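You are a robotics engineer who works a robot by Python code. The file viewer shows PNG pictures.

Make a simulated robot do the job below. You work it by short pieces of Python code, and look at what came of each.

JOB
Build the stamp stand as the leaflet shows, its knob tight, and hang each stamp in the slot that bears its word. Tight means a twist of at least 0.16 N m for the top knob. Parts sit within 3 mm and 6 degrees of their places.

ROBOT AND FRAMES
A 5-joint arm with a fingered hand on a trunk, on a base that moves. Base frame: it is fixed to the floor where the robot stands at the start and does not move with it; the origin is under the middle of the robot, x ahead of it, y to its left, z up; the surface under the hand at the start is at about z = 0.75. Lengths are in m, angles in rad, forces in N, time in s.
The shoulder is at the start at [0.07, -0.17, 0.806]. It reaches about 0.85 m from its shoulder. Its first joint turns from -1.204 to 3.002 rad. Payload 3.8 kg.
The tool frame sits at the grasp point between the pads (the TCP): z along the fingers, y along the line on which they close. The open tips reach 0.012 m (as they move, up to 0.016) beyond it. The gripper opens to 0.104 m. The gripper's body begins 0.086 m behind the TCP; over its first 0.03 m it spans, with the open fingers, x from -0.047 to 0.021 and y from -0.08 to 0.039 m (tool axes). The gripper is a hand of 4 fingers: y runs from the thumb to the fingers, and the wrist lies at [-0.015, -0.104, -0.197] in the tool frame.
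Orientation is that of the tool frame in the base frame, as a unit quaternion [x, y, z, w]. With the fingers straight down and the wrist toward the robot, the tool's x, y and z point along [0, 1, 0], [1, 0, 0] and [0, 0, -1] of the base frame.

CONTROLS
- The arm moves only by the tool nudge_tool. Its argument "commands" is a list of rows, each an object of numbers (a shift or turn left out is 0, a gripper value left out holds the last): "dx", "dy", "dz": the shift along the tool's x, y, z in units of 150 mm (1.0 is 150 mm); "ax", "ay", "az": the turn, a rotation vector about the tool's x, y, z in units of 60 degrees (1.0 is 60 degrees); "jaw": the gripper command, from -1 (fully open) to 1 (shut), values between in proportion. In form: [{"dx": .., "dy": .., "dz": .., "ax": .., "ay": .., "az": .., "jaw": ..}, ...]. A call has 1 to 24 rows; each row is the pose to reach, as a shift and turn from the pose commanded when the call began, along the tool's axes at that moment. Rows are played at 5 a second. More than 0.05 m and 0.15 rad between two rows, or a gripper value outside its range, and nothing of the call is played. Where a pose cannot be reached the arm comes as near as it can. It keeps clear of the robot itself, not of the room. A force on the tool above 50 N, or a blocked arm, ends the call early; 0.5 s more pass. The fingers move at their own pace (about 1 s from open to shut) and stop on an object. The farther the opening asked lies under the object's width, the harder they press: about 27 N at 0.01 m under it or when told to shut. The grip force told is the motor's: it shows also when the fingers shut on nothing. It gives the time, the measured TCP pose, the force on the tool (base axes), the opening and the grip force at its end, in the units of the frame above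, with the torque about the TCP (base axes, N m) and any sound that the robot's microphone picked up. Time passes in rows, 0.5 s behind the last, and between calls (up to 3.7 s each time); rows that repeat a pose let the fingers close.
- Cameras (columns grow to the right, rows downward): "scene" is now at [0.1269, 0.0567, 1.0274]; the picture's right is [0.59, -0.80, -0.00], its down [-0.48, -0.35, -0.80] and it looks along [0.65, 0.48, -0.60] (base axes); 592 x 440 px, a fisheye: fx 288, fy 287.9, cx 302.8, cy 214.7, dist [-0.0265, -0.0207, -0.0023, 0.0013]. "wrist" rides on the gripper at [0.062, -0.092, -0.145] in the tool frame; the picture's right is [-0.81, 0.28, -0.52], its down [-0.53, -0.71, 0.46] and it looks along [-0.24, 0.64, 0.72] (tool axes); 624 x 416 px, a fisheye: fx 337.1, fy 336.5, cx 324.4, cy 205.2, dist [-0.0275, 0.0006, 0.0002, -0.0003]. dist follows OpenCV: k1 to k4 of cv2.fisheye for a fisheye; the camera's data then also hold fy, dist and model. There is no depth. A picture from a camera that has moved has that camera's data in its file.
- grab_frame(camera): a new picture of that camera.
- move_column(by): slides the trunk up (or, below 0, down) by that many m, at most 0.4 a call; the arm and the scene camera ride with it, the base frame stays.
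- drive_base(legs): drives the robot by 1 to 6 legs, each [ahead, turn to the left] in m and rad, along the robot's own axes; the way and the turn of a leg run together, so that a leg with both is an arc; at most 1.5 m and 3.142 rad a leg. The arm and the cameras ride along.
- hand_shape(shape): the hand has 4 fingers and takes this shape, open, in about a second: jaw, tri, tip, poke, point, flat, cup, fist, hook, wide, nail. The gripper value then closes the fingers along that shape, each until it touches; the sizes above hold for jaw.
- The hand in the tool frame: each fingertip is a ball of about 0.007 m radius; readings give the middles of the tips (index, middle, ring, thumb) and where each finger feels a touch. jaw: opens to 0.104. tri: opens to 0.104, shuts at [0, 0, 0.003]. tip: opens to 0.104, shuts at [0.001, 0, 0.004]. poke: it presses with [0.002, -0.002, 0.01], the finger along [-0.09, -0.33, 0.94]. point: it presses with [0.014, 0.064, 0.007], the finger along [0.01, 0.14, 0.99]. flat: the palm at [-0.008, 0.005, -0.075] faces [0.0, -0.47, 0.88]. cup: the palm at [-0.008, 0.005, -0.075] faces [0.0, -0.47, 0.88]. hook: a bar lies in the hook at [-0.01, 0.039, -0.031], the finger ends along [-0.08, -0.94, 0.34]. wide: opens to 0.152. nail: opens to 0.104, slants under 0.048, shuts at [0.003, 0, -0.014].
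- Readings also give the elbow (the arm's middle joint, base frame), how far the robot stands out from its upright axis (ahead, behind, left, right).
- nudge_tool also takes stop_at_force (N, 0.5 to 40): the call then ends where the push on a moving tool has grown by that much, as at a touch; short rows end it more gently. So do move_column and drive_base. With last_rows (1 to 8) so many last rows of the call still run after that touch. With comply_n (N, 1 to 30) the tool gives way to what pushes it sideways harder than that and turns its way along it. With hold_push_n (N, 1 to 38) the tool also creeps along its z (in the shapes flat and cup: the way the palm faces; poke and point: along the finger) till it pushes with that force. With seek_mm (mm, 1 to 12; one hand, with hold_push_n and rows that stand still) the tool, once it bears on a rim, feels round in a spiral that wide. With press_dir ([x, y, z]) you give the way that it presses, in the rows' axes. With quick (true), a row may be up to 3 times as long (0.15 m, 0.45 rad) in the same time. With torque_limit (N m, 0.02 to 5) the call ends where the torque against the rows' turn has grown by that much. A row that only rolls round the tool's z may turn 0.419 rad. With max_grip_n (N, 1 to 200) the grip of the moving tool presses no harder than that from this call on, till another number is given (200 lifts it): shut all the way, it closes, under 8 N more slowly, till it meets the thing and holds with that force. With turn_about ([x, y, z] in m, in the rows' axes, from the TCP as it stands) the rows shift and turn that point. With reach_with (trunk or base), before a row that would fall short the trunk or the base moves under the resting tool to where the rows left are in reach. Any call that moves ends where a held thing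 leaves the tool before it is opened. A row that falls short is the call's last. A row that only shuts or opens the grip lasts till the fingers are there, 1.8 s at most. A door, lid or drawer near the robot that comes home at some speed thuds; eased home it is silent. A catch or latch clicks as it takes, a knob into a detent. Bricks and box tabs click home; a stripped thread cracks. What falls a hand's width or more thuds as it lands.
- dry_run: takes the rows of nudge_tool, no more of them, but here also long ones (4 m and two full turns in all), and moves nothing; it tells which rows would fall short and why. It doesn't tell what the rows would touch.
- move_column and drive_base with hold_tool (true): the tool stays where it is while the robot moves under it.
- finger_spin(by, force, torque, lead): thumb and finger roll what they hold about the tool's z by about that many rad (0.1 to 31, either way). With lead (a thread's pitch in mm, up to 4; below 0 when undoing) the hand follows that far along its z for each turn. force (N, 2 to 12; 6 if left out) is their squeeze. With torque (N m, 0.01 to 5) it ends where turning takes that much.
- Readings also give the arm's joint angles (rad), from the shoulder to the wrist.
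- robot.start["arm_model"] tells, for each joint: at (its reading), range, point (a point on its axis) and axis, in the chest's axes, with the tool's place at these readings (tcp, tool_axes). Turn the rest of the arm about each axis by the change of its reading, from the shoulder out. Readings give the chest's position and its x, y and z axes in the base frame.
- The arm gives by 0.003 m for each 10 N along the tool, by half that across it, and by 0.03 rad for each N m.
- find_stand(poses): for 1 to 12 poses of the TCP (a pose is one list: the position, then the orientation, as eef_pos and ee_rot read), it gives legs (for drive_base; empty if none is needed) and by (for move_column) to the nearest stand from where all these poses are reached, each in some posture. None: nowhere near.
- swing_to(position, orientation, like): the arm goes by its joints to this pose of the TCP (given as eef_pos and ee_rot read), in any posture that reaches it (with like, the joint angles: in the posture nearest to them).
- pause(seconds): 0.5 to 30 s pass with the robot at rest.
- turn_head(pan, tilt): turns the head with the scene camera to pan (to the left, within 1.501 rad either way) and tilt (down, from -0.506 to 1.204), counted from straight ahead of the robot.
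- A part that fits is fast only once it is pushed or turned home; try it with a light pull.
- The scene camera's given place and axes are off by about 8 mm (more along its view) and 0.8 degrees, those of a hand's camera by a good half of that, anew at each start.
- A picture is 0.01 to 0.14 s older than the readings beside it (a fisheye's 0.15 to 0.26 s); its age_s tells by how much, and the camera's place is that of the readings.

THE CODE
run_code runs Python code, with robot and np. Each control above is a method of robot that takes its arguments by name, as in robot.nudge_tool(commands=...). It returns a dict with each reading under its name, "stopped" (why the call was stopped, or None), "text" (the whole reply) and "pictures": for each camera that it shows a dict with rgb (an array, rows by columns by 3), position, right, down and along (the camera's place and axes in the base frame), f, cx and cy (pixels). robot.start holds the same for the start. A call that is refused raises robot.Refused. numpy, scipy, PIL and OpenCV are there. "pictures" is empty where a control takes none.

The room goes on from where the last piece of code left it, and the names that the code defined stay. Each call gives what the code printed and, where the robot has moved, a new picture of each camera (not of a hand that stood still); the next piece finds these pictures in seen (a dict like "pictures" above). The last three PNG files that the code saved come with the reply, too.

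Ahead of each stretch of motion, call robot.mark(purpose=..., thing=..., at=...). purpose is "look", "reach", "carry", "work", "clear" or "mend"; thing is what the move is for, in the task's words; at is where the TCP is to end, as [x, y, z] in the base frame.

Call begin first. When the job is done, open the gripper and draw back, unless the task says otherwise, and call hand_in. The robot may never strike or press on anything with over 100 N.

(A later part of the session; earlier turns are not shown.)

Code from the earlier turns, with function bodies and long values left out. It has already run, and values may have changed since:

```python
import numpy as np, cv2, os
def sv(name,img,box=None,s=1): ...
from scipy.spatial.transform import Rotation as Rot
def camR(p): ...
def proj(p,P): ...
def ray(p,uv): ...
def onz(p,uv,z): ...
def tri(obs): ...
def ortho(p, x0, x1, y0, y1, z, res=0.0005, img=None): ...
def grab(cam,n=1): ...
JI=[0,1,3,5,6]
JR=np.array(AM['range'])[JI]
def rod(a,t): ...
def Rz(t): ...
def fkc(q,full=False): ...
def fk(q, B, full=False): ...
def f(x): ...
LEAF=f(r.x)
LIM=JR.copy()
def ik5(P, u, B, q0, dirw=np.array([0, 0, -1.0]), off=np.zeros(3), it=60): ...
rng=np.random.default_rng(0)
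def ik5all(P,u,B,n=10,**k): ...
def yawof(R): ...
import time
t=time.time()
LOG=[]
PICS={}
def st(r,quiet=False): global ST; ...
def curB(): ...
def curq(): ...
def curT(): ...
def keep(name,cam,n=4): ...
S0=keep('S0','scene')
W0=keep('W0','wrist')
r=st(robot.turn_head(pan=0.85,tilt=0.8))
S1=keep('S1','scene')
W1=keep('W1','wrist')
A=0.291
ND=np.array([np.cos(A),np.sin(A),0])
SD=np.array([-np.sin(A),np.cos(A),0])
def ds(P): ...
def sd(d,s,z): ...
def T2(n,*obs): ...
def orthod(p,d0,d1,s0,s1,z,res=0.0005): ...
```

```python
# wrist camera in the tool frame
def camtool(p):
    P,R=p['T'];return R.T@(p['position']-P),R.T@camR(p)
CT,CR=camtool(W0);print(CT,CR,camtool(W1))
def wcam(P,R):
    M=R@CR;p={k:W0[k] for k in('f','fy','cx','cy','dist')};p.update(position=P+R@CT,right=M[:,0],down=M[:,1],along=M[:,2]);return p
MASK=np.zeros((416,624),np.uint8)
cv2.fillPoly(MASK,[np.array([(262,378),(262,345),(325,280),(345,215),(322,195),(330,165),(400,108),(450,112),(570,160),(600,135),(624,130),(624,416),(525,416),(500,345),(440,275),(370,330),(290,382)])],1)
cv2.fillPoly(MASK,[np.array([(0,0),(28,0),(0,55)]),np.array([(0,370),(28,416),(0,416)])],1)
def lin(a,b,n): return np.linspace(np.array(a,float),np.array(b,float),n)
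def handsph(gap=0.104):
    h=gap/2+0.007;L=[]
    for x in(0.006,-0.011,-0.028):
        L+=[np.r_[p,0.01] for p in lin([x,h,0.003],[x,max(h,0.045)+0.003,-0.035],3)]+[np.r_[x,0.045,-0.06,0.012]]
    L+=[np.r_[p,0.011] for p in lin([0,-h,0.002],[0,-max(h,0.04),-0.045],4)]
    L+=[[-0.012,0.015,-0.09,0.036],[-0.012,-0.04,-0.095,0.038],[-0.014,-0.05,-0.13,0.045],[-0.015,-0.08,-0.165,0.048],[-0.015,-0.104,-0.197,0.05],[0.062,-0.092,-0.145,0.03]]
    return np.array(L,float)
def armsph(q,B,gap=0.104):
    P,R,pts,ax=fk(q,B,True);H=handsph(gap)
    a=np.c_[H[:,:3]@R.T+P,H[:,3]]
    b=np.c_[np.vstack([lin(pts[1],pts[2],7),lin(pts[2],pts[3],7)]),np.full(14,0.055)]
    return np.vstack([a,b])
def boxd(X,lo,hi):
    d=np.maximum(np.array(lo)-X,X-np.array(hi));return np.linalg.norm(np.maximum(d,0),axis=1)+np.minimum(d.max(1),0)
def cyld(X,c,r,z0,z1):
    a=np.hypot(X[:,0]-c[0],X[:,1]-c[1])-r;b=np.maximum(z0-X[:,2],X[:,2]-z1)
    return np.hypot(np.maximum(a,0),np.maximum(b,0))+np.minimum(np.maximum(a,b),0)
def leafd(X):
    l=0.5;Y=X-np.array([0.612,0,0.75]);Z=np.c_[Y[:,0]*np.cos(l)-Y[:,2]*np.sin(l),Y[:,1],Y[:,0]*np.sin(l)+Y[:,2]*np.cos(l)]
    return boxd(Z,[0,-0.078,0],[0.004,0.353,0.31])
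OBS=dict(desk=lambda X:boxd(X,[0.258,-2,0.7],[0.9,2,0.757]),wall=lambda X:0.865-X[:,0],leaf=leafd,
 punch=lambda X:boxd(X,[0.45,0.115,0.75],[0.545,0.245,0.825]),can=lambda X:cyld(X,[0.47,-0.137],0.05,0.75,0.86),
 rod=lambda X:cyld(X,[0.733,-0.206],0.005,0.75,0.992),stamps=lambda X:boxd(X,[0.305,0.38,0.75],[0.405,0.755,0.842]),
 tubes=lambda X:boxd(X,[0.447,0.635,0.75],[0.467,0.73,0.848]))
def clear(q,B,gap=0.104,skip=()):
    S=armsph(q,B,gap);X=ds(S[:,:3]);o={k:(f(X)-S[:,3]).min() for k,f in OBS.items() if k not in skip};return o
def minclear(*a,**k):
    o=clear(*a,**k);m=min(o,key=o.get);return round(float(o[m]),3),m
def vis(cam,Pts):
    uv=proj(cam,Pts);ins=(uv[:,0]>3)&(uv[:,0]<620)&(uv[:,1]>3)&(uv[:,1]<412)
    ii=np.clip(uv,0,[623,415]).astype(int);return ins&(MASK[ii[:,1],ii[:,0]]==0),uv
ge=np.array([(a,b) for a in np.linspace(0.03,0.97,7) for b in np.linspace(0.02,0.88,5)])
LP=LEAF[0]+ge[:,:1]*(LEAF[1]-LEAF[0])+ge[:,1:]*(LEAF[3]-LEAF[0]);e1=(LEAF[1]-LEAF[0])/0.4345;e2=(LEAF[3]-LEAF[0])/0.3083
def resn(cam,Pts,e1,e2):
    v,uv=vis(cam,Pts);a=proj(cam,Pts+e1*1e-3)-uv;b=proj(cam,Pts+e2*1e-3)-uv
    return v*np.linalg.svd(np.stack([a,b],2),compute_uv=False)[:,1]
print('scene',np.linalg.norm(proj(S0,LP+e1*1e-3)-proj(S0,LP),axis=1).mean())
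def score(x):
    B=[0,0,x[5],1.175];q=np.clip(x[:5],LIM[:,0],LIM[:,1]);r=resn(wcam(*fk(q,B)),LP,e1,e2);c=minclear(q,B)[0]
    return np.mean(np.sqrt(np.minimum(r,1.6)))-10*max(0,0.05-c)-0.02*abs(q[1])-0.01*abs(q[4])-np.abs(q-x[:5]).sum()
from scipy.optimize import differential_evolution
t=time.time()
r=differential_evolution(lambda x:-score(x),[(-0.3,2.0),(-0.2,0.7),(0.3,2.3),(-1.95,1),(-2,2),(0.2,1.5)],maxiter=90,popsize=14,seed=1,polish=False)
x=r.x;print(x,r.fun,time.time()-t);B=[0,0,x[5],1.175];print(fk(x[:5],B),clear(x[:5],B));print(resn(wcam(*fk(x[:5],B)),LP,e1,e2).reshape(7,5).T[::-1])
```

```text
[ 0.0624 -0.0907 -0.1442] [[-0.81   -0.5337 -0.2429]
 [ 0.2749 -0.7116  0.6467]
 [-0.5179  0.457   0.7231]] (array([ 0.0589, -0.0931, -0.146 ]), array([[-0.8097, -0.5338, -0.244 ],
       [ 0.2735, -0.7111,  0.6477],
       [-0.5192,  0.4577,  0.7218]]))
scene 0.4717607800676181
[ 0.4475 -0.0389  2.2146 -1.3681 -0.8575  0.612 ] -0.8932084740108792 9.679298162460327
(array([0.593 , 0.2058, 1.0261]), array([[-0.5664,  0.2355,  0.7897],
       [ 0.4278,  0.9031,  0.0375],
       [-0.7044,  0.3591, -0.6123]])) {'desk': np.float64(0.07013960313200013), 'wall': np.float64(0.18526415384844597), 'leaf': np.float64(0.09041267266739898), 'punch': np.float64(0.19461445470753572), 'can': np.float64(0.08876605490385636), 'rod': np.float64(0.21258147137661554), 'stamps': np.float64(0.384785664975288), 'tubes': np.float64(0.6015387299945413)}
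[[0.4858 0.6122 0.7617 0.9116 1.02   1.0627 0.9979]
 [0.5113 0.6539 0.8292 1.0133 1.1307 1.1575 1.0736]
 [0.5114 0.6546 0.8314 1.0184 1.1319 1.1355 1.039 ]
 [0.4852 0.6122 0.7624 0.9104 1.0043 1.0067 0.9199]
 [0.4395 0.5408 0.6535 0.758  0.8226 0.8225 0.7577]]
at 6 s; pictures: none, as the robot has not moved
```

```python
print(W0['position'],W1['position'],W0['along'],W1['along'])
def score2(x):
    q=np.clip(x[:5],LIM[:,0],LIM[:,1]);rs=[];cs=[]
    for h in (x[5],x[5]+x[6]):
        B=[0,0,h,1.175];rs.append(resn(wcam(*fk(q,B)),LP,e1,e2))
    for h in (x[5],x[5]+x[6]/2,x[5]+x[6],x[5]+x[6]+0.2):
        o=clear(q,[0,0,h,1.175]);o['desk']-=0.04;cs.append(min(o.values()))
    r=np.max(rs,0)
    return np.mean(np.sqrt(np.minimum(r,1.7)))-10*max(0,0.045-min(cs))-0.03*abs(q[1])-0.02*abs(q[4])
r=differential_evolution(lambda x:-score2(x),[(0.0,1.6),(-0.2,0.7),(0.6,2.3),(-1.93,0),(-2,1),(0.2,0.9),(0.1,0.6)],maxiter=110,popsize=14,seed=1,polish=False)
x=r.x;print(x,r.fun);XL=x.copy()
for h in(x[5],x[5]+x[6]):
    B=[0,0,h,1.175];print(fk(x[:5],B),minclear(x[:5],B));print(resn(wcam(*fk(x[:5],B)),LP,e1,e2).reshape(7,5).T[::-1].round(2))
qs=curq()
for h in (0,0.3,XL[5]):
    print([minclear(qs+(XL[:5]-qs)*t,[0,0,h,1.175]) for t in np.linspace(0,1,6)])
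```

```text
[ 0.5383 -0.1851  1.1737] [ 0.5379 -0.1867  1.5439] [ 0.6443 -0.2438 -0.7249] [ 0.6463 -0.2439 -0.7231]
[ 0.5315  0.1101  2.0999 -1.4597 -0.769   0.6719  0.3972] -0.9743856017204532
(array([0.6273, 0.2058, 1.0154]), array([[-0.5971,  0.2983,  0.7446],
       [ 0.3791,  0.923 , -0.0658],
       [-0.7069,  0.243 , -0.6642]])) (0.049, 'leaf')
[[0.   0.62 0.8  1.   1.16 1.21 1.1 ]
 [0.   0.65 0.85 1.09 1.27 1.3  1.17]
 [0.   0.63 0.82 1.04 1.2  1.22 1.1 ]
 [0.   0.57 0.73 0.89 1.01 1.02 0.93]
 [0.   0.49 0.61 0.71 0.79 0.79 0.73]]
(array([0.4989, 0.4325, 1.0154]), array([[-0.6973, -0.082 ,  0.7121],
       [ 0.1185,  0.9666,  0.2274],
       [-0.7069,  0.243 , -0.6642]])) (0.087, 'desk')
[[0.85 0.   1.05 0.   0.   0.   0.  ]
 [0.92 1.05 1.1  0.   0.   0.   0.  ]
 [0.94 1.07 1.09 0.   0.   0.   0.  ]
 [0.89 1.   1.   0.   0.   0.   0.  ]
 [0.77 0.84 0.84 0.   0.   0.   0.  ]]
[(0.262, 'wall'), (0.197, 'wall'), (0.164, 'wall'), (0.166, 'wall'), (0.168, 'desk'), (0.1, 'desk')]
[(0.161, 'wall'), (0.091, 'wall'), (0.054, 'wall'), (0.058, 'wall'), (0.075, 'rod'), (0.059, 'rod')]
[(0.111, 'wall'), (0.044, 'wall'), (0.012, 'wall'), (0.02, 'wall'), (0.046, 'leaf'), (0.049, 'leaf')]
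at 6 s; pictures: none, as the robot has not moved
```

```python
DOWN=np.array([0,0,-1.])
def uth(th): th=np.radians(th);return np.array([-np.sin(th),0,np.cos(th)])
def unit(v): v=np.array(v,float);return v/np.linalg.norm(v)
def blend(W,rad):
    # W: waypoints (n x k), first 3 columns position; round the corners
    W=np.array(W,float);out=[W[0]]
    for i in range(1,len(W)-1):
        a,b,c=W[i-1],W[i],W[i+1];la=np.linalg.norm((b-a)[:3])+1e-9;lc=np.linalg.norm((c-b)[:3])+1e-9
        r=rad[i-1] if np.ndim(rad) else rad
        p0=b+(a-b)*min(r/la,0.5 if i>1 else 0.9);p1=b+(c-b)*min(r/lc,0.5 if i<len(W)-2 else 0.9)
        out+=list(np.linspace(out[-1],p0,12)[1:])
        out+=[(1-t)**2*p0+2*t*(1-t)*b+t*t*p1 for t in np.linspace(0,1,9)[1:]]
    out+=list(np.linspace(out[-1],W[-1],16)[1:]);return np.array(out)
def jpath(wps,q0=None,B=None,rad=0.04):
    q=curq() if q0 is None else np.array(q0);B=curB() if B is None else B
    P,R=fk(q,B);W=[np.r_[P,R.T@DOWN]]+[np.r_[w[0],w[1]] for w in wps];Q=[q]
    for w in blend(W,rad)[1:]:
        q,e=ik5(w[:3],unit(w[3:]),B,q)
        if e>3e-4: raise RuntimeError('no ik at %s err %.4f q %s'%(ds(w[:3]),e,q))
        Q.append(q)
    return np.array(Q)
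def resample(Q,B,vp=0.046,vr=0.135,ease=(2,3)):
    T=[fk(q,B) for q in Q];L=[0]
    for i in range(1,len(Q)):
        L.append(L[-1]+max(np.linalg.norm(T[i][0]-T[i-1][0])/vp,Rot.from_matrix(T[i-1][1].T@T[i][1]).magnitude()/vr,np.abs(Q[i]-Q[i-1]).max()/0.2,1e-9))
    for n in range(1,200):
        v=np.minimum(1,np.minimum((np.arange(n)+1)/(ease[0]+0.001),(n-np.arange(n))/(ease[1]+0.001)))
        if v.sum()>=L[-1]:break
    s=np.cumsum(v)/v.sum()*L[-1]
    return np.stack([np.interp(s,L,Q[:,j]) for j in range(5)],1)
def torows(T0,Ts,jaws=None):
    rows=[]
    for i,(P,R) in enumerate(Ts):
        d=T0[1].T@(P-T0[0])/0.15;a=Rot.from_matrix(T0[1].T@R).as_rotvec()/(np.pi/3)
        r=dict(zip(('dx','dy','dz','ax','ay','az'),[float(x) for x in np.r_[d,a]]))
        if jaws is not None and jaws[i] is not None:r['jaw']=float(jaws[i])
        rows.append(r)
    return rows
def pathclear(Q,B,**k):
    o=[clear(q,B,**k) for q in Q];return {n:round(float(min(x[n] for x in o)),3) for n in o[0] if min(x[n] for x in o)<0.08}
B=np.array([0,0,XL[5],1.175]);P,R=fk(XL[:5],B)
Q=jpath([(P,R.T@DOWN)],B=B);Qr=resample(Q,B);print(len(Qr),pathclear(Q,B));print(Qr)
rows=torows(fk(curq(),B),[fk(q,B) for q in Qr]);print(robot.dry_run(commands=rows)['text'])
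```

```text
Traceback (most recent call last):
  File "code9", line 43, in <module>
    Q=jpath([(P,R.T@DOWN)],B=B);Qr=resample(Q,B);print(len(Qr),pathclear(Q,B));print(Qr)
  File "code9", line 20, in jpath
    if e>3e-4: raise RuntimeError('no ik at %s err %.4f q %s'%(ds(w[:3]),e,q))
               ^^^^^^^^^^^^^^^^^^^^^^^^^^^^^^^^^^^^^^^^^^^^^^^^^^^^^^^^^^^^^^^
RuntimeError: no ik at [0.6749 0.0062 1.3723] err 0.0126 q [ 1.9542  0.1423  0.7271 -1.9771 -0.1641]
at 6 s; pictures: none, as the robot has not moved
```

```python
def bez(*C,n=60):
    out=[]
    for t in np.linspace(0,1,n):
        X=np.array(C,float)
        while len(X)>1:X=X[:-1]*(1-t)+X[1:]*t
        out.append(X[0])
    return np.array(out)
Q=bez(curq(),[1.35,0.13,1.75,-1.95,-0.4],XL[:5]);Qr=resample(Q,B);print(len(Qr),pathclear(Q,B));print(np.array([ds(fk(q,B)[0]) for q in Qr]))
B0=curB()
rows=torows(fk(curq(),B0),[fk(q,B0) for q in Qr]);print(robot.dry_run(commands=rows)['text'])
print([minclear(curq(),[0,0,h,1.175]) for h in np.linspace(0,0.7,6)])
```

```text
14 {'wall': 0.057, 'leaf': 0.049, 'can': 0.047}
[[0.6854 0.007  1.3954]
 [0.702  0.0103 1.3868]
 [0.7156 0.0138 1.3729]
 [0.726  0.0174 1.3532]
 [0.7329 0.0209 1.3276]
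 [0.7361 0.024  1.2958]
 [0.7348 0.0265 1.2571]
 [0.729  0.0279 1.2151]
 [0.7197 0.0279 1.1737]
 [0.7077 0.0267 1.133 ]
 [0.6934 0.0245 1.093 ]
 [0.6774 0.0213 1.0539]
 [0.666  0.0187 1.0281]
 [0.66   0.0172 1.0154]]
every row is in reach
fingertips at the last pose, as now bent (base frame): [[0.666, -0.197, 1.024], [0.671, -0.208, 1.035], [0.673, -0.217, 1.05], [0.572, -0.263, 1.0]]
[(0.262, 'wall'), (0.208, 'wall'), (0.166, 'wall'), (0.134, 'wall'), (0.115, 'wall'), (0.111, 'wall')]
at 6 s; pictures: scene, wrist
```

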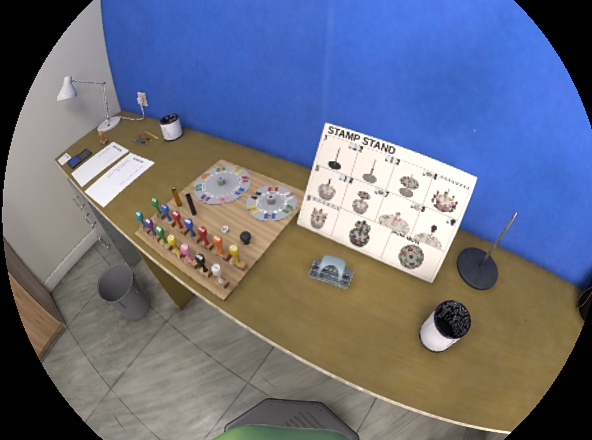

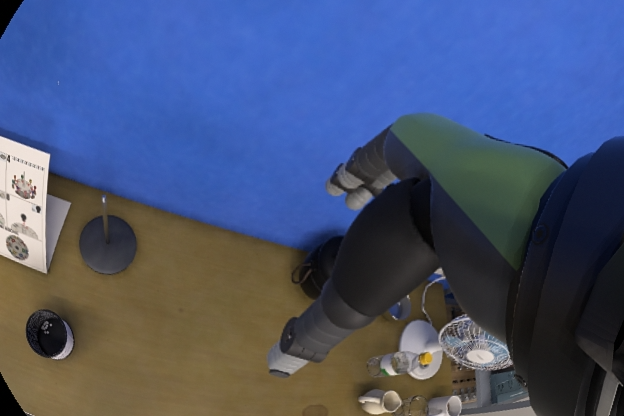

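```python
def play(Qr,B,jaws=None,q0=None,quiet=False,**kw):
    q0=curq() if q0 is None else q0
    for i in range(0,len(Qr),24):
        rows=torows(fk(q0,B),[fk(q,B) for q in Qr[i:i+24]],None if jaws is None else jaws[i:i+24])
        r=st(robot.nudge_tool(commands=rows,**kw),quiet)
        q0=Qr[i:i+24][-1]
        if r['stopped']:print(r['text']);break
    return r
robot.mark(purpose='look',thing='leaflet',at=[0.627,0.206,1.015])
r=st(robot.drive_base(legs=[[0,0.672]]));print(r['robot x, y, heading'])
W2=keep('W2','wrist');S2=keep('S2','scene')
B=curB();Q=bez(curq(),[1.35,0.13,1.75,-1.95,-0.4],XL[:5]);Qr=resample(Q,B);print(pathclear(Q,B))
r=play(Qr,B);print(r['text']);print(fk(curq(),curB())[0],fk(XL[:5],B)[0])
W3=keep('W3','wrist');S3=keep('S3','scene')
def leafview(p,a0=0,a1=1,b0=0,b1=1,res=0.0003):
    a,b=np.meshgrid(np.arange(a0*0.4345,a1*0.4345,res),np.arange(b1*0.3083,b0*0.3083,-res))
    P=LEAF[0]+a.reshape(-1,1)*e1+b.reshape(-1,1)*e2
    uv=proj(p,P).reshape(a.shape+(2,)).astype(np.float32);return cv2.remap(p['rgb'],uv[...,0],uv[...,1],cv2.INTER_LANCZOS4)
sv('a.png',leafview(W3,0.2,1.03,-0.03,1.0,0.00028))
```

```text
t 8.0 stop None p [0.6486, 0.1929, 1.398] F [0.0, 0.5, 0.4] T [0.01, 0.01, 0.02] gap 0.1034 gf 0.1 q [ 2.218  0.15   0.213 -1.784 -0.148] B [ 0.0015 -0.      0.6658  1.1749]
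[-0.0011, 0.0012, 0.665]
{'wall': 0.056, 'leaf': 0.047, 'can': 0.045}
t 11.2 stop None p [0.6274, 0.1987, 1.0151] F [0.6, -0.2, 0.0] T [0.01, 0.0, 0.0] gap 0.1034 gf 0.0 q [ 0.525  0.115  2.11  -1.461 -0.77 ] B [0.0013 0.0005 0.6652 1.175 ]
clock: 11.2
eef_pos: [0.6274, 0.1987, 1.0151]
ee_rot: [0.192, 0.891, 0.047, 0.41]
ft_force: [0.6, -0.2, 0.0]
wrist_torque: [0.01, 0.0, 0.0]
finger_gap: 0.1034
finger_force: 0.0
shape: jaw
fingertips: [[0.0058, 0.058, 0.0025], [-0.0114, 0.0594, 0.0043], [-0.028, 0.0586, 0.0], [-0.0006, -0.0587, 0.0018]]
joint angles: [0.525, 0.115, 0.0, 2.11, 0.0, -1.461, -0.77]
elbow: [0.3395, -0.0007, 0.8985]
joints allow a turn about the tool's z of: [0.0, 0.0]
trunk travel left (down, up): [-0.628, 0.312]
robot x, y, heading: [-0.0011, 0.0013, 0.665]
stands out: [0.681, 0.272, 0.309, 0.309]
chest position: [0.0013, 0.0005, 1.175]
chest axes: [[0.7868, 0.6172, 0.0001], [-0.6172, 0.7868, 0.0002], [0.0, -0.0002, 1.0]]
head pan, tilt: [0.848, 0.799]
[0.6291 0.1992 1.0153] [0.6301 0.202  1.0153]
at 11 s; pictures: scene, wrist, a.png
```

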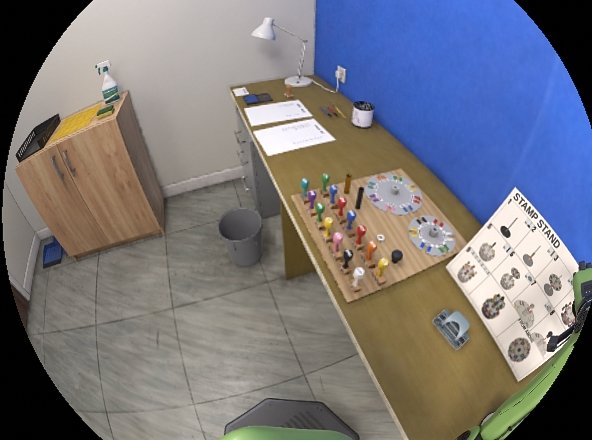

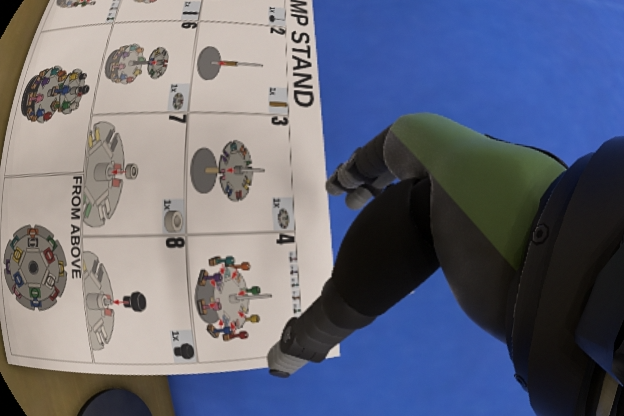

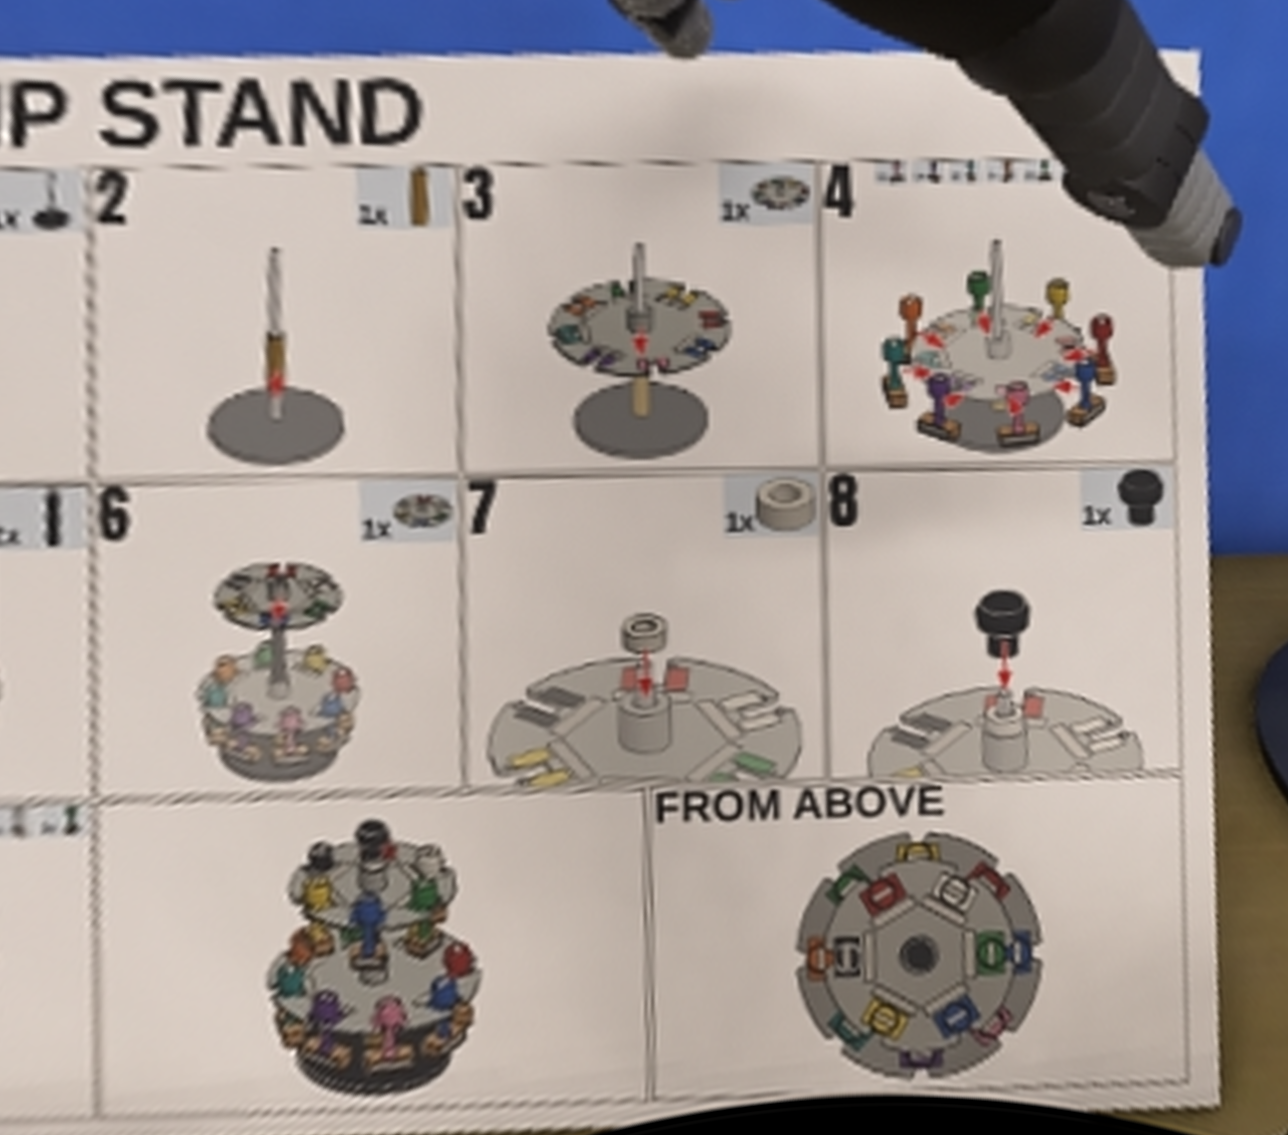

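```python
def legsim(B,legs,n=12):
    out=[np.array(B,float)]
    for a,t in legs:
        b=out[-1].copy()
        for f in np.linspace(0,1,n+1)[1:]:
            th=t*f;c=a*f*np.sinc(th/2/np.pi)
            out.append(b+np.array([c*np.cos(b[2]+th/2),c*np.sin(b[2]+th/2),th,0]))
    return out
def legclear(q,B,legs,**k):
    o=[clear(q,b,**k) for b in legsim(B,legs)];return {n:round(float(min(x[n] for x in o)),3) for n in o[0] if min(x[n] for x in o)<0.08}
print(legclear(curq(),curB(),[[0,0.36]]))
robot.mark(purpose='look',thing='leaflet',at=[0.517,0.407,1.015])
st(robot.turn_head(pan=-0.2,tilt=0.8),True)
S4=keep('S4','scene')
r=st(robot.drive_base(legs=[[0,0.36]]))
W5=keep('W5','wrist');S5=keep('S5','scene')
sv('a.png',leafview(W5,-0.03,0.6,-0.03,1.0,0.0003))
sv('b.png',S4['rgb'],None,2)
```

```text
{'leaf': 0.049, 'can': 0.053}
t 14.6 stop None p [0.5162, 0.4102, 1.0156] F [-0.7, -0.1, -0.4] T [-0.01, -0.01, 0.03] gap 0.1038 gf 0.1 q [ 0.529  0.115  2.108 -1.464 -0.768] B [0.0016 0.0004 1.0284 1.1749]
at 15 s; pictures: scene, wrist, a.png, b.png
```

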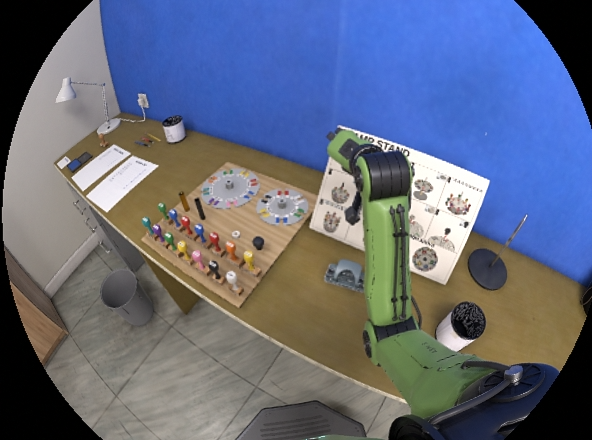

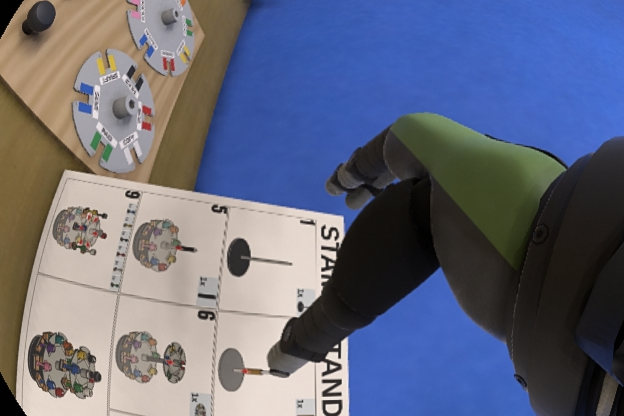

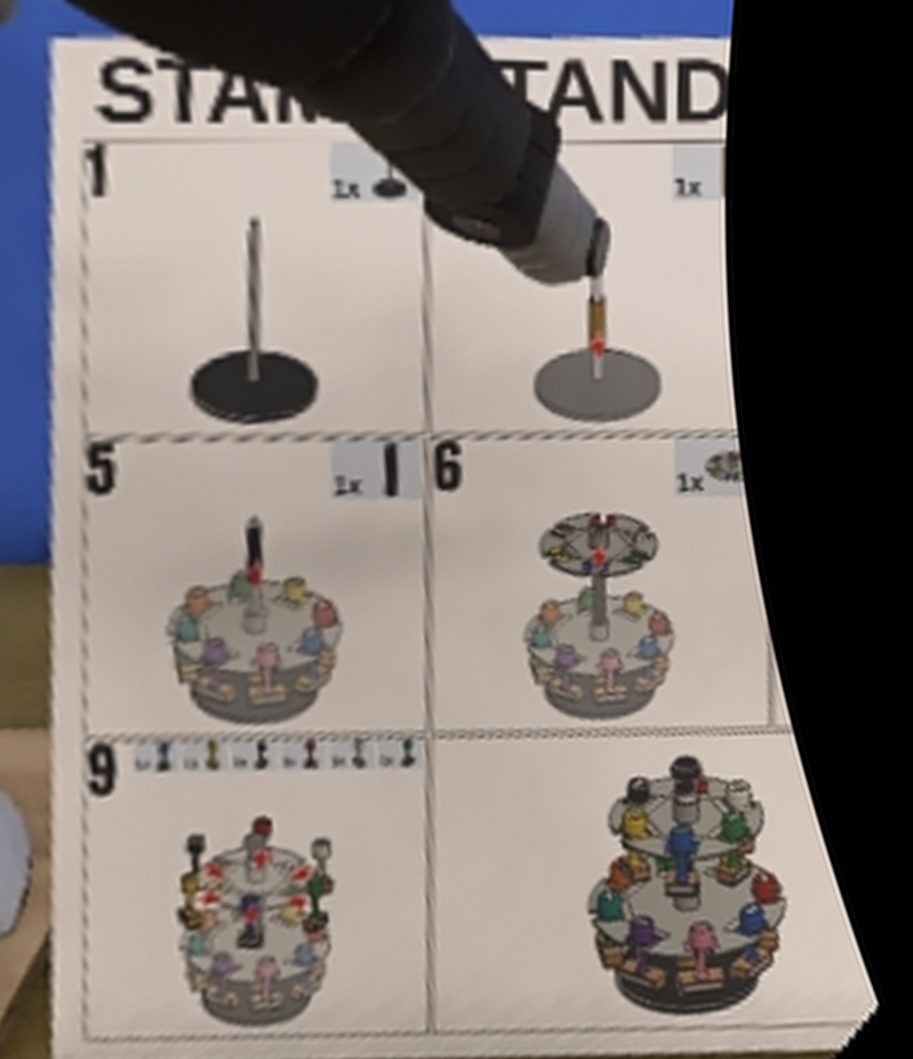

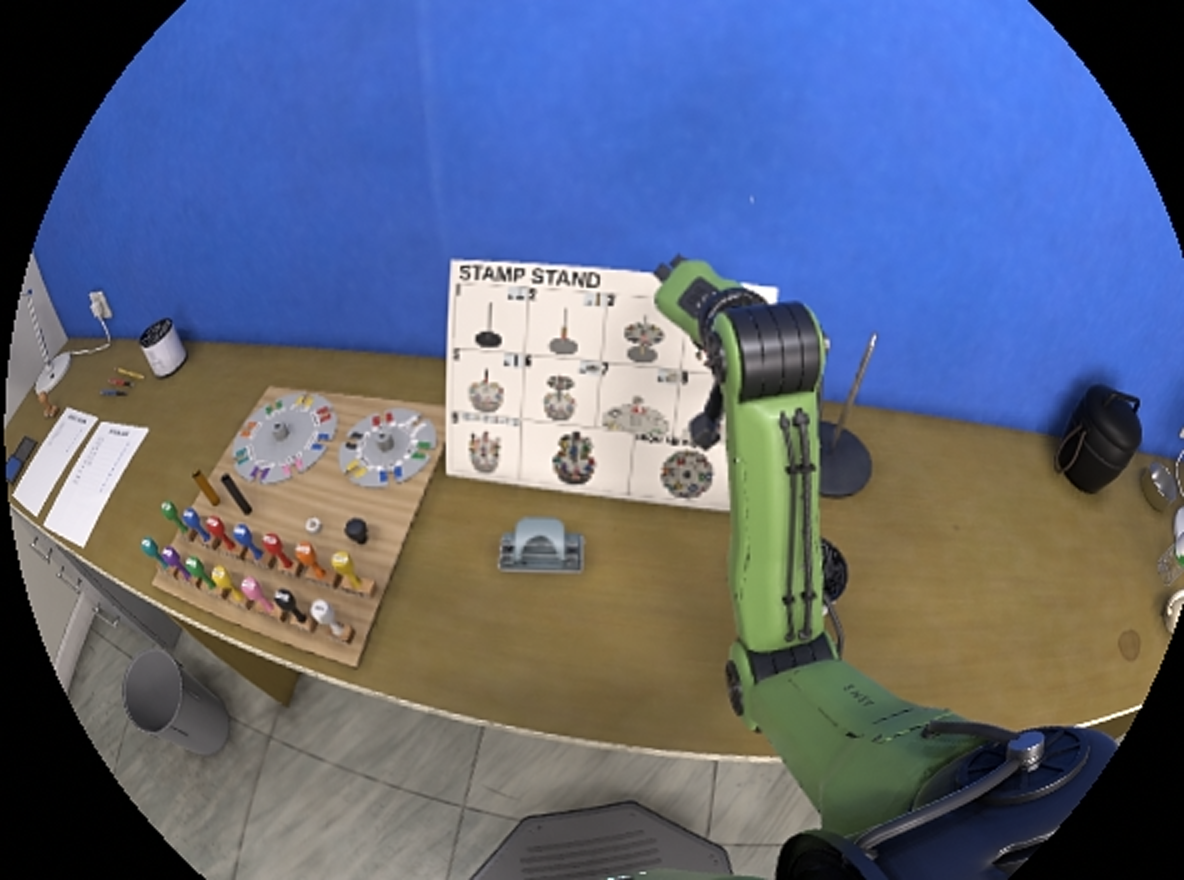

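```python
sv('a.png',orthod(W5,0.53,0.73,0.37,0.78,0.762,0.0003))
sv('b.png',W5['rgb'],(0,0,220,190),5)
```

```text
at 15 s; pictures: a.png, b.png
```

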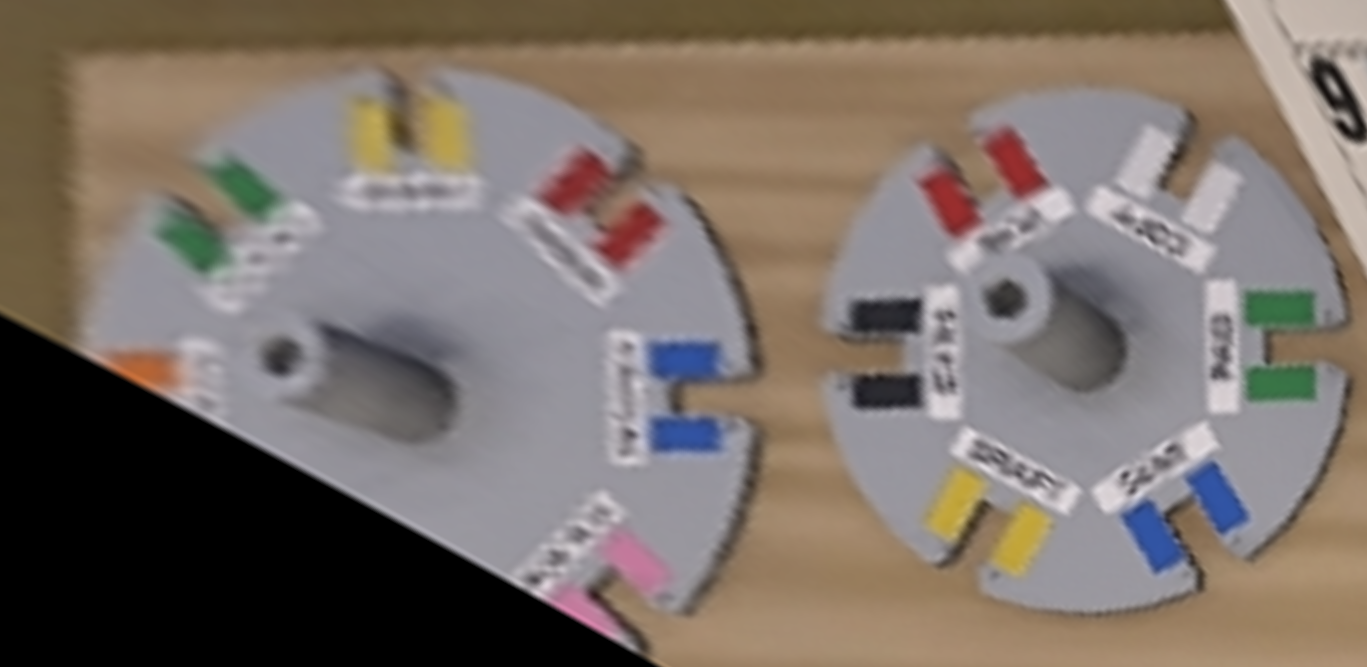

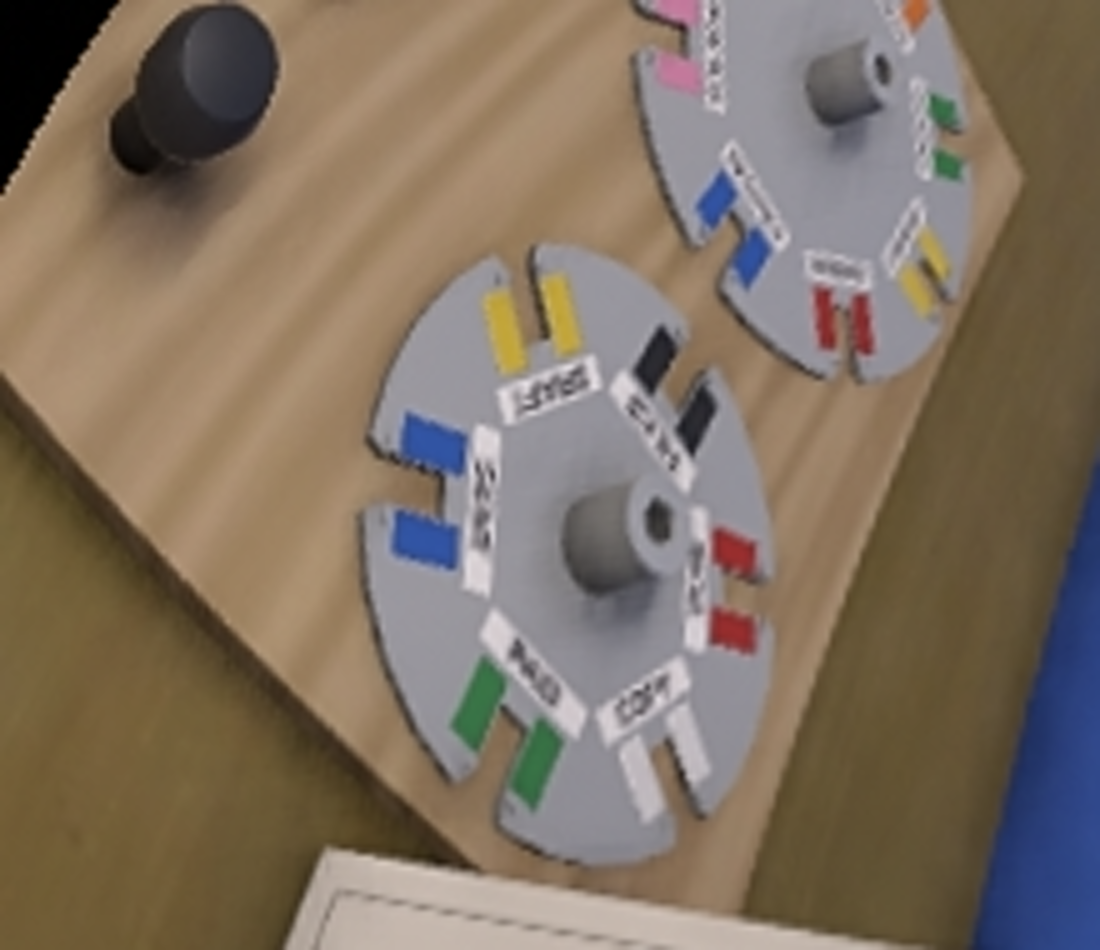

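```python
def head_for(Pt,B,yoff=-0.17):
    v=Pt[:2]-B[:2];r=np.linalg.norm(v);return np.arctan2(v[1],v[0])-np.arcsin(yoff/r),np.sqrt(r*r-yoff*yoff)
def ikq(P,u,B,q0=(0.8,0,1.3,-1.4,-0.6)):
    q,e=ik5(np.array(P,float),u,B,q0);assert e<1e-4,(e,q);return q
TB=sd(0.455,0.72,0.825);B=curB()
h,x=head_for(TB,B,-0.145);print(h,x,h-B[2])
B1=legsim(B,[[0,h-B[2]]])[-1];B2=legsim(B1,[[0.135,0]])[-1];print(ds(np.r_[B2[:2],0]),legclear(curq(),B,[[0,h-B[2]]]))
for th in(35,40):
    qg=ikq(TB,uth(th),B2);P,R=fk(qg,B2);print(qg,np.degrees(yawof(R)-A),clear(qg,B2,gap=0.04))
ST14=np.array([sd(d,s,0.84) for d in(0.385,0.318) for s in np.linspace(0.74,0.397,7)])
BL14=ST14-0.011*ND-np.array([0,0,0.075])
def views(q,B):
    c=wcam(*fk(q,B));print('cam',ds(c['position']),'tcp',ds(fk(q,B)[0]),minclear(q,B));print(resn(c,ST14,ND,SD).reshape(2,7).round(2));print(resn(c,BL14,SD,-DOWN).reshape(2,7).round(2))
views(curq(),B1);views(curq(),B2)
qp=ikq(TB+np.array([0,0,0.085])-0.02*np.array([np.cos(h),np.sin(h),0]),uth(35),B2);views(qp,B1);views(qp,B2);print(legclear(qp,B1,[[0.135,0]]))
```

```text
1.4711458905937689 0.8384585598021508 0.4427412451485415
[0.0531 0.1248 0.    ] {}
[ 0.5388  0.0196  1.4172 -1.0986  0.8836] 28.90738064952721 {'desk': np.float64(0.03948240401218495), 'wall': np.float64(0.3308837805873083), 'leaf': np.float64(0.2569765631258918), 'punch': np.float64(0.10797427030788737), 'can': np.float64(0.3390063230617971), 'rod': np.float64(0.55791463593202), 'stamps': np.float64(0.014809608430332754), 'tubes': np.float64(0.0022288036146976362)}
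[ 0.4988  0.0214  1.4435 -1.0301  0.9729] 25.709763635020437 {'desk': np.float64(0.037703814299282275), 'wall': np.float64(0.3314006726642051), 'leaf': np.float64(0.25301898989642885), 'punch': np.float64(0.10391442616212648), 'can': np.float64(0.33353148681336053), 'rod': np.float64(0.556238709222886), 'stamps': np.float64(0.014115216504033311), 'tubes': np.float64(0.0021580766513973615)}
cam [0.3246 0.3551 1.0454] tcp [0.4504 0.4825 1.0161] (0.087, 'desk')
[[0.36 0.46 0.58 0.74 0.95 1.16 0.  ]
 [0.38 0.48 0.62 0.8  1.03 0.   0.  ]]
[[0.07 0.09 0.11 0.14 0.17 0.   0.  ]
 [0.03 0.03 0.04 0.05 0.   0.   0.  ]]
cam [0.376  0.4799 1.0454] tcp [0.5018 0.6074 1.0161] (0.05, 'stamps')
[[0.64 0.83 1.06 0.   0.   0.   0.  ]
 [0.66 0.86 1.08 0.   0.   0.   0.  ]]
[[0.   0.01 0.   0.   0.   0.   0.  ]
 [0.15 0.19 0.   0.   0.   0.   0.  ]]
cam [0.3316 0.5054 1.0639] tcp [0.396  0.5767 0.91  ] (0.054, 'tubes')
[[0.71 0.9  1.12 0.   1.4  0.   0.  ]
 [0.74 0.95 1.21 1.39 0.   0.   0.  ]]
[[0.1  0.12 0.   0.15 0.   0.   0.  ]
 [0.06 0.07 0.08 0.   0.   0.   0.  ]]
cam [0.383  0.6302 1.0639] tcp [0.4474 0.7015 0.91  ] (0.036, 'stamps')
[[1.24 1.4  0.   0.   0.   0.   0.  ]
 [1.19 0.   0.   0.   0.   0.   0.  ]]
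[[0.03 0.   0.   0.   0.   0.   0.  ]
 [0.   0.   0.   0.   0.   0.   0.  ]]
{'stamps': 0.036, 'tubes': 0.035}
at 15 s; pictures: none, as the robot has not moved
```

```python
qc=curq()
Bm=legsim(B1,[[0.135,0]])
def sc3(q):
    r=np.max([resn(wcam(*fk(q,b)),ST14,ND,SD) for b in (B1,B2)],0)
    c=min(minclear(q,b)[0] for b in(B1,Bm[6],B2))
    dev=np.abs(q-qc)+np.abs(q-qp)-np.abs(qp-qc)
    w=np.array([1,1,1,1,1,.5,1,.5,.5,1,1,.5,.5,.5])
    return (np.sqrt(np.minimum(r,2.2))*w).sum()/w.sum()-10*max(0,0.04-c)-0.08*dev.sum()
r=differential_evolution(lambda x:-sc3(x),[(0.2,1.2),(-0.3,0.4),(0.8,2.2),(-1.93,-0.5),(-1.5,1.2)],maxiter=70,popsize=14,seed=1,polish=False)
qv=r.x;print(qc,qv,qp,r.fun);views(qv,B1);views(qv,B2)
```

```text
[ 0.529  0.115  2.108 -1.464 -0.768] [ 0.5135  0.0303  1.8466 -1.5159 -0.6344] [ 0.5893  0.0219  1.655  -1.3869  0.8854] -1.2010373590927181
cam [0.3052 0.3942 0.9926] tcp [0.4182 0.5022 0.9004] (0.045, 'stamps')
[[0.35 0.46 0.62 0.86 1.17 1.53 1.8 ]
 [0.37 0.5  0.69 0.98 1.4  1.84 2.02]]
[[0.13 0.16 0.21 0.27 0.34 0.41 0.45]
 [0.   0.   0.01 0.01 0.01 0.01 0.  ]]
cam [0.3566 0.5191 0.9926] tcp [0.4696 0.627  0.9004] (0.04, 'stamps')
[[0.72 1.02 1.44 1.86 1.99 0.   0.  ]
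 [0.74 1.06 1.54 1.88 0.   0.   0.  ]]
[[0.06 0.07 0.09 0.11 0.   0.   0.  ]
 [0.16 0.2  0.25 0.   0.   0.   0.  ]]
at 15 s; pictures: none, as the robot has not moved
```

```python
robot.mark(purpose='reach',thing='brass tube',at=[float(v) for v in TB])
st(robot.drive_base(legs=[[0,float(h-curB()[2])]]))
W6=keep('W6','wrist');S6=keep('S6','scene')
B=curB();Q=bez(curq(),qv);print(pathclear(Q,B));play(resample(Q,B),B)
W7=keep('W7','wrist');S7=keep('S7','scene')
sv('a.png',orthod(W7,0.29,0.42,0.37,0.68,0.838,0.0002))
```

```text
t 16.4 stop None p [0.292, 0.5899, 1.0165] F [0.3, 0.1, -0.3] T [0.02, -0.01, 0.0] gap 0.1038 gf 0.1 q [ 0.527  0.115  2.108 -1.464 -0.766] B [0.0003 0.0004 1.4703 1.1756]
{'stamps': 0.045}
t 18.6 stop None p [0.255, 0.6022, 0.9027] F [-0.3, 1.3, -0.3] T [0.02, -0.01, 0.0] gap 0.1038 gf 0.1 q [ 0.52   0.028  1.843 -1.518 -0.632] B [-0.      0.0007  1.4697  1.1756]
at 19 s; pictures: scene, wrist, a.png
```

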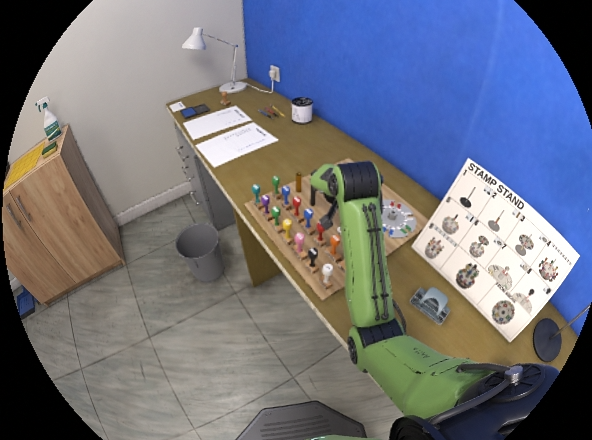

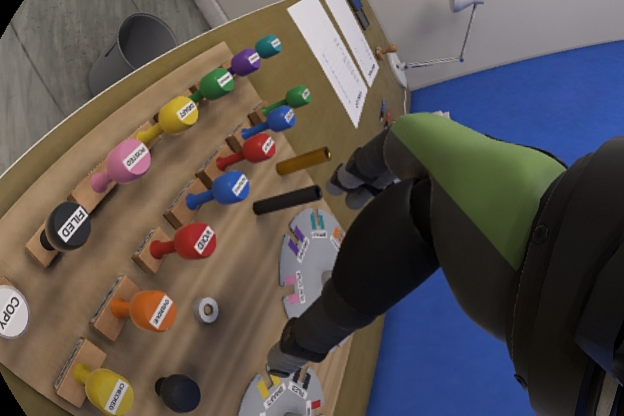

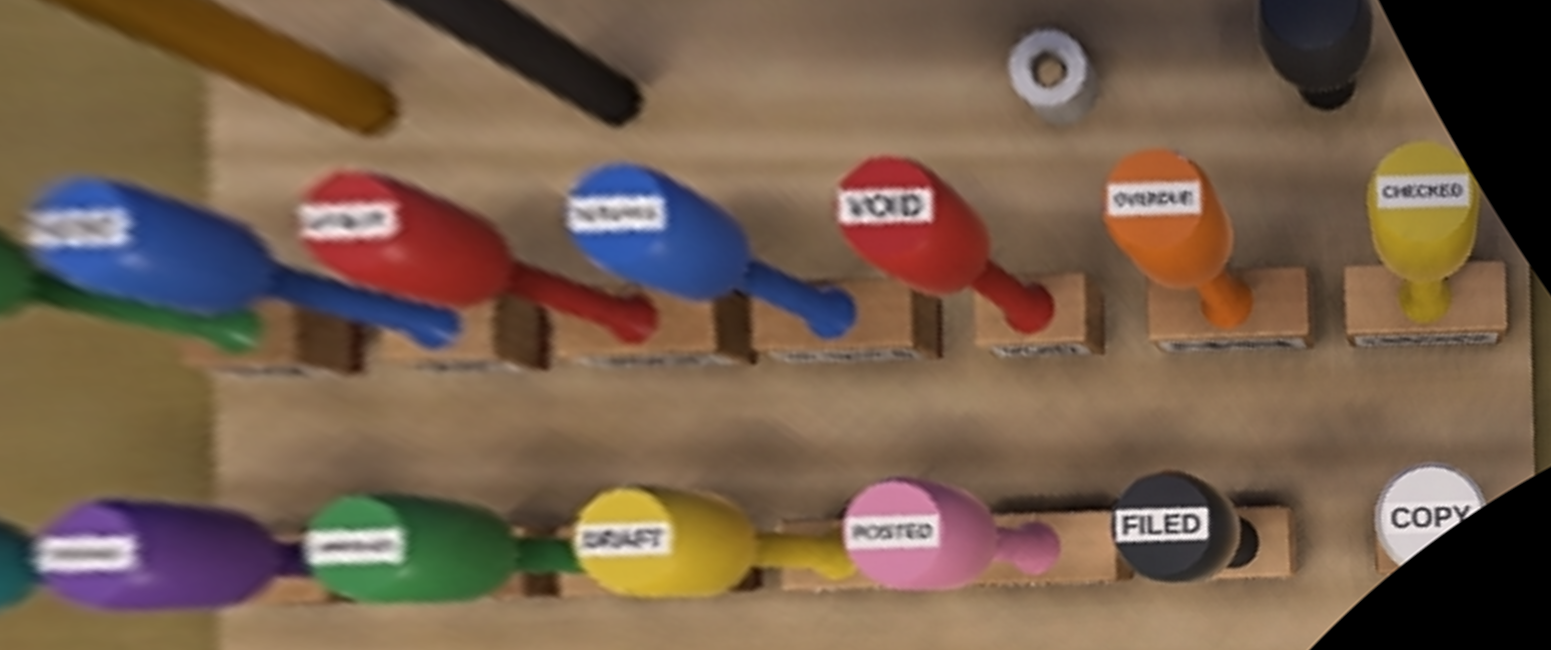

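```python
print(legclear(curq(),curB(),[[0.135,0]]))
r=st(robot.drive_base(legs=[[0.135,0]]));print(r['robot x, y, heading'],r['stands out'])
W8=keep('W8','wrist');S8=keep('S8','scene')
sv('a.png',orthod(W8,0.29,0.42,0.50,0.78,0.838,0.0002))
sv('b.png',orthod(W8,0.42,0.73,0.50,0.79,0.762,0.0003))
```

```text
{'stamps': 0.04, 'tubes': 0.044}
t 20.4 stop None p [0.2679, 0.7348, 0.9039] F [-0.6, -0.1, 0.5] T [0.0, 0.0, 0.01] gap 0.1038 gf 0.0 q [ 0.52   0.028  1.845 -1.518 -0.632] B [0.0145 0.1337 1.4713 1.175 ]
[0.0175, 0.1333, 1.471] [0.697, 0.272, 0.309, 0.309]
at 20 s; pictures: scene, wrist, a.png, b.png
```

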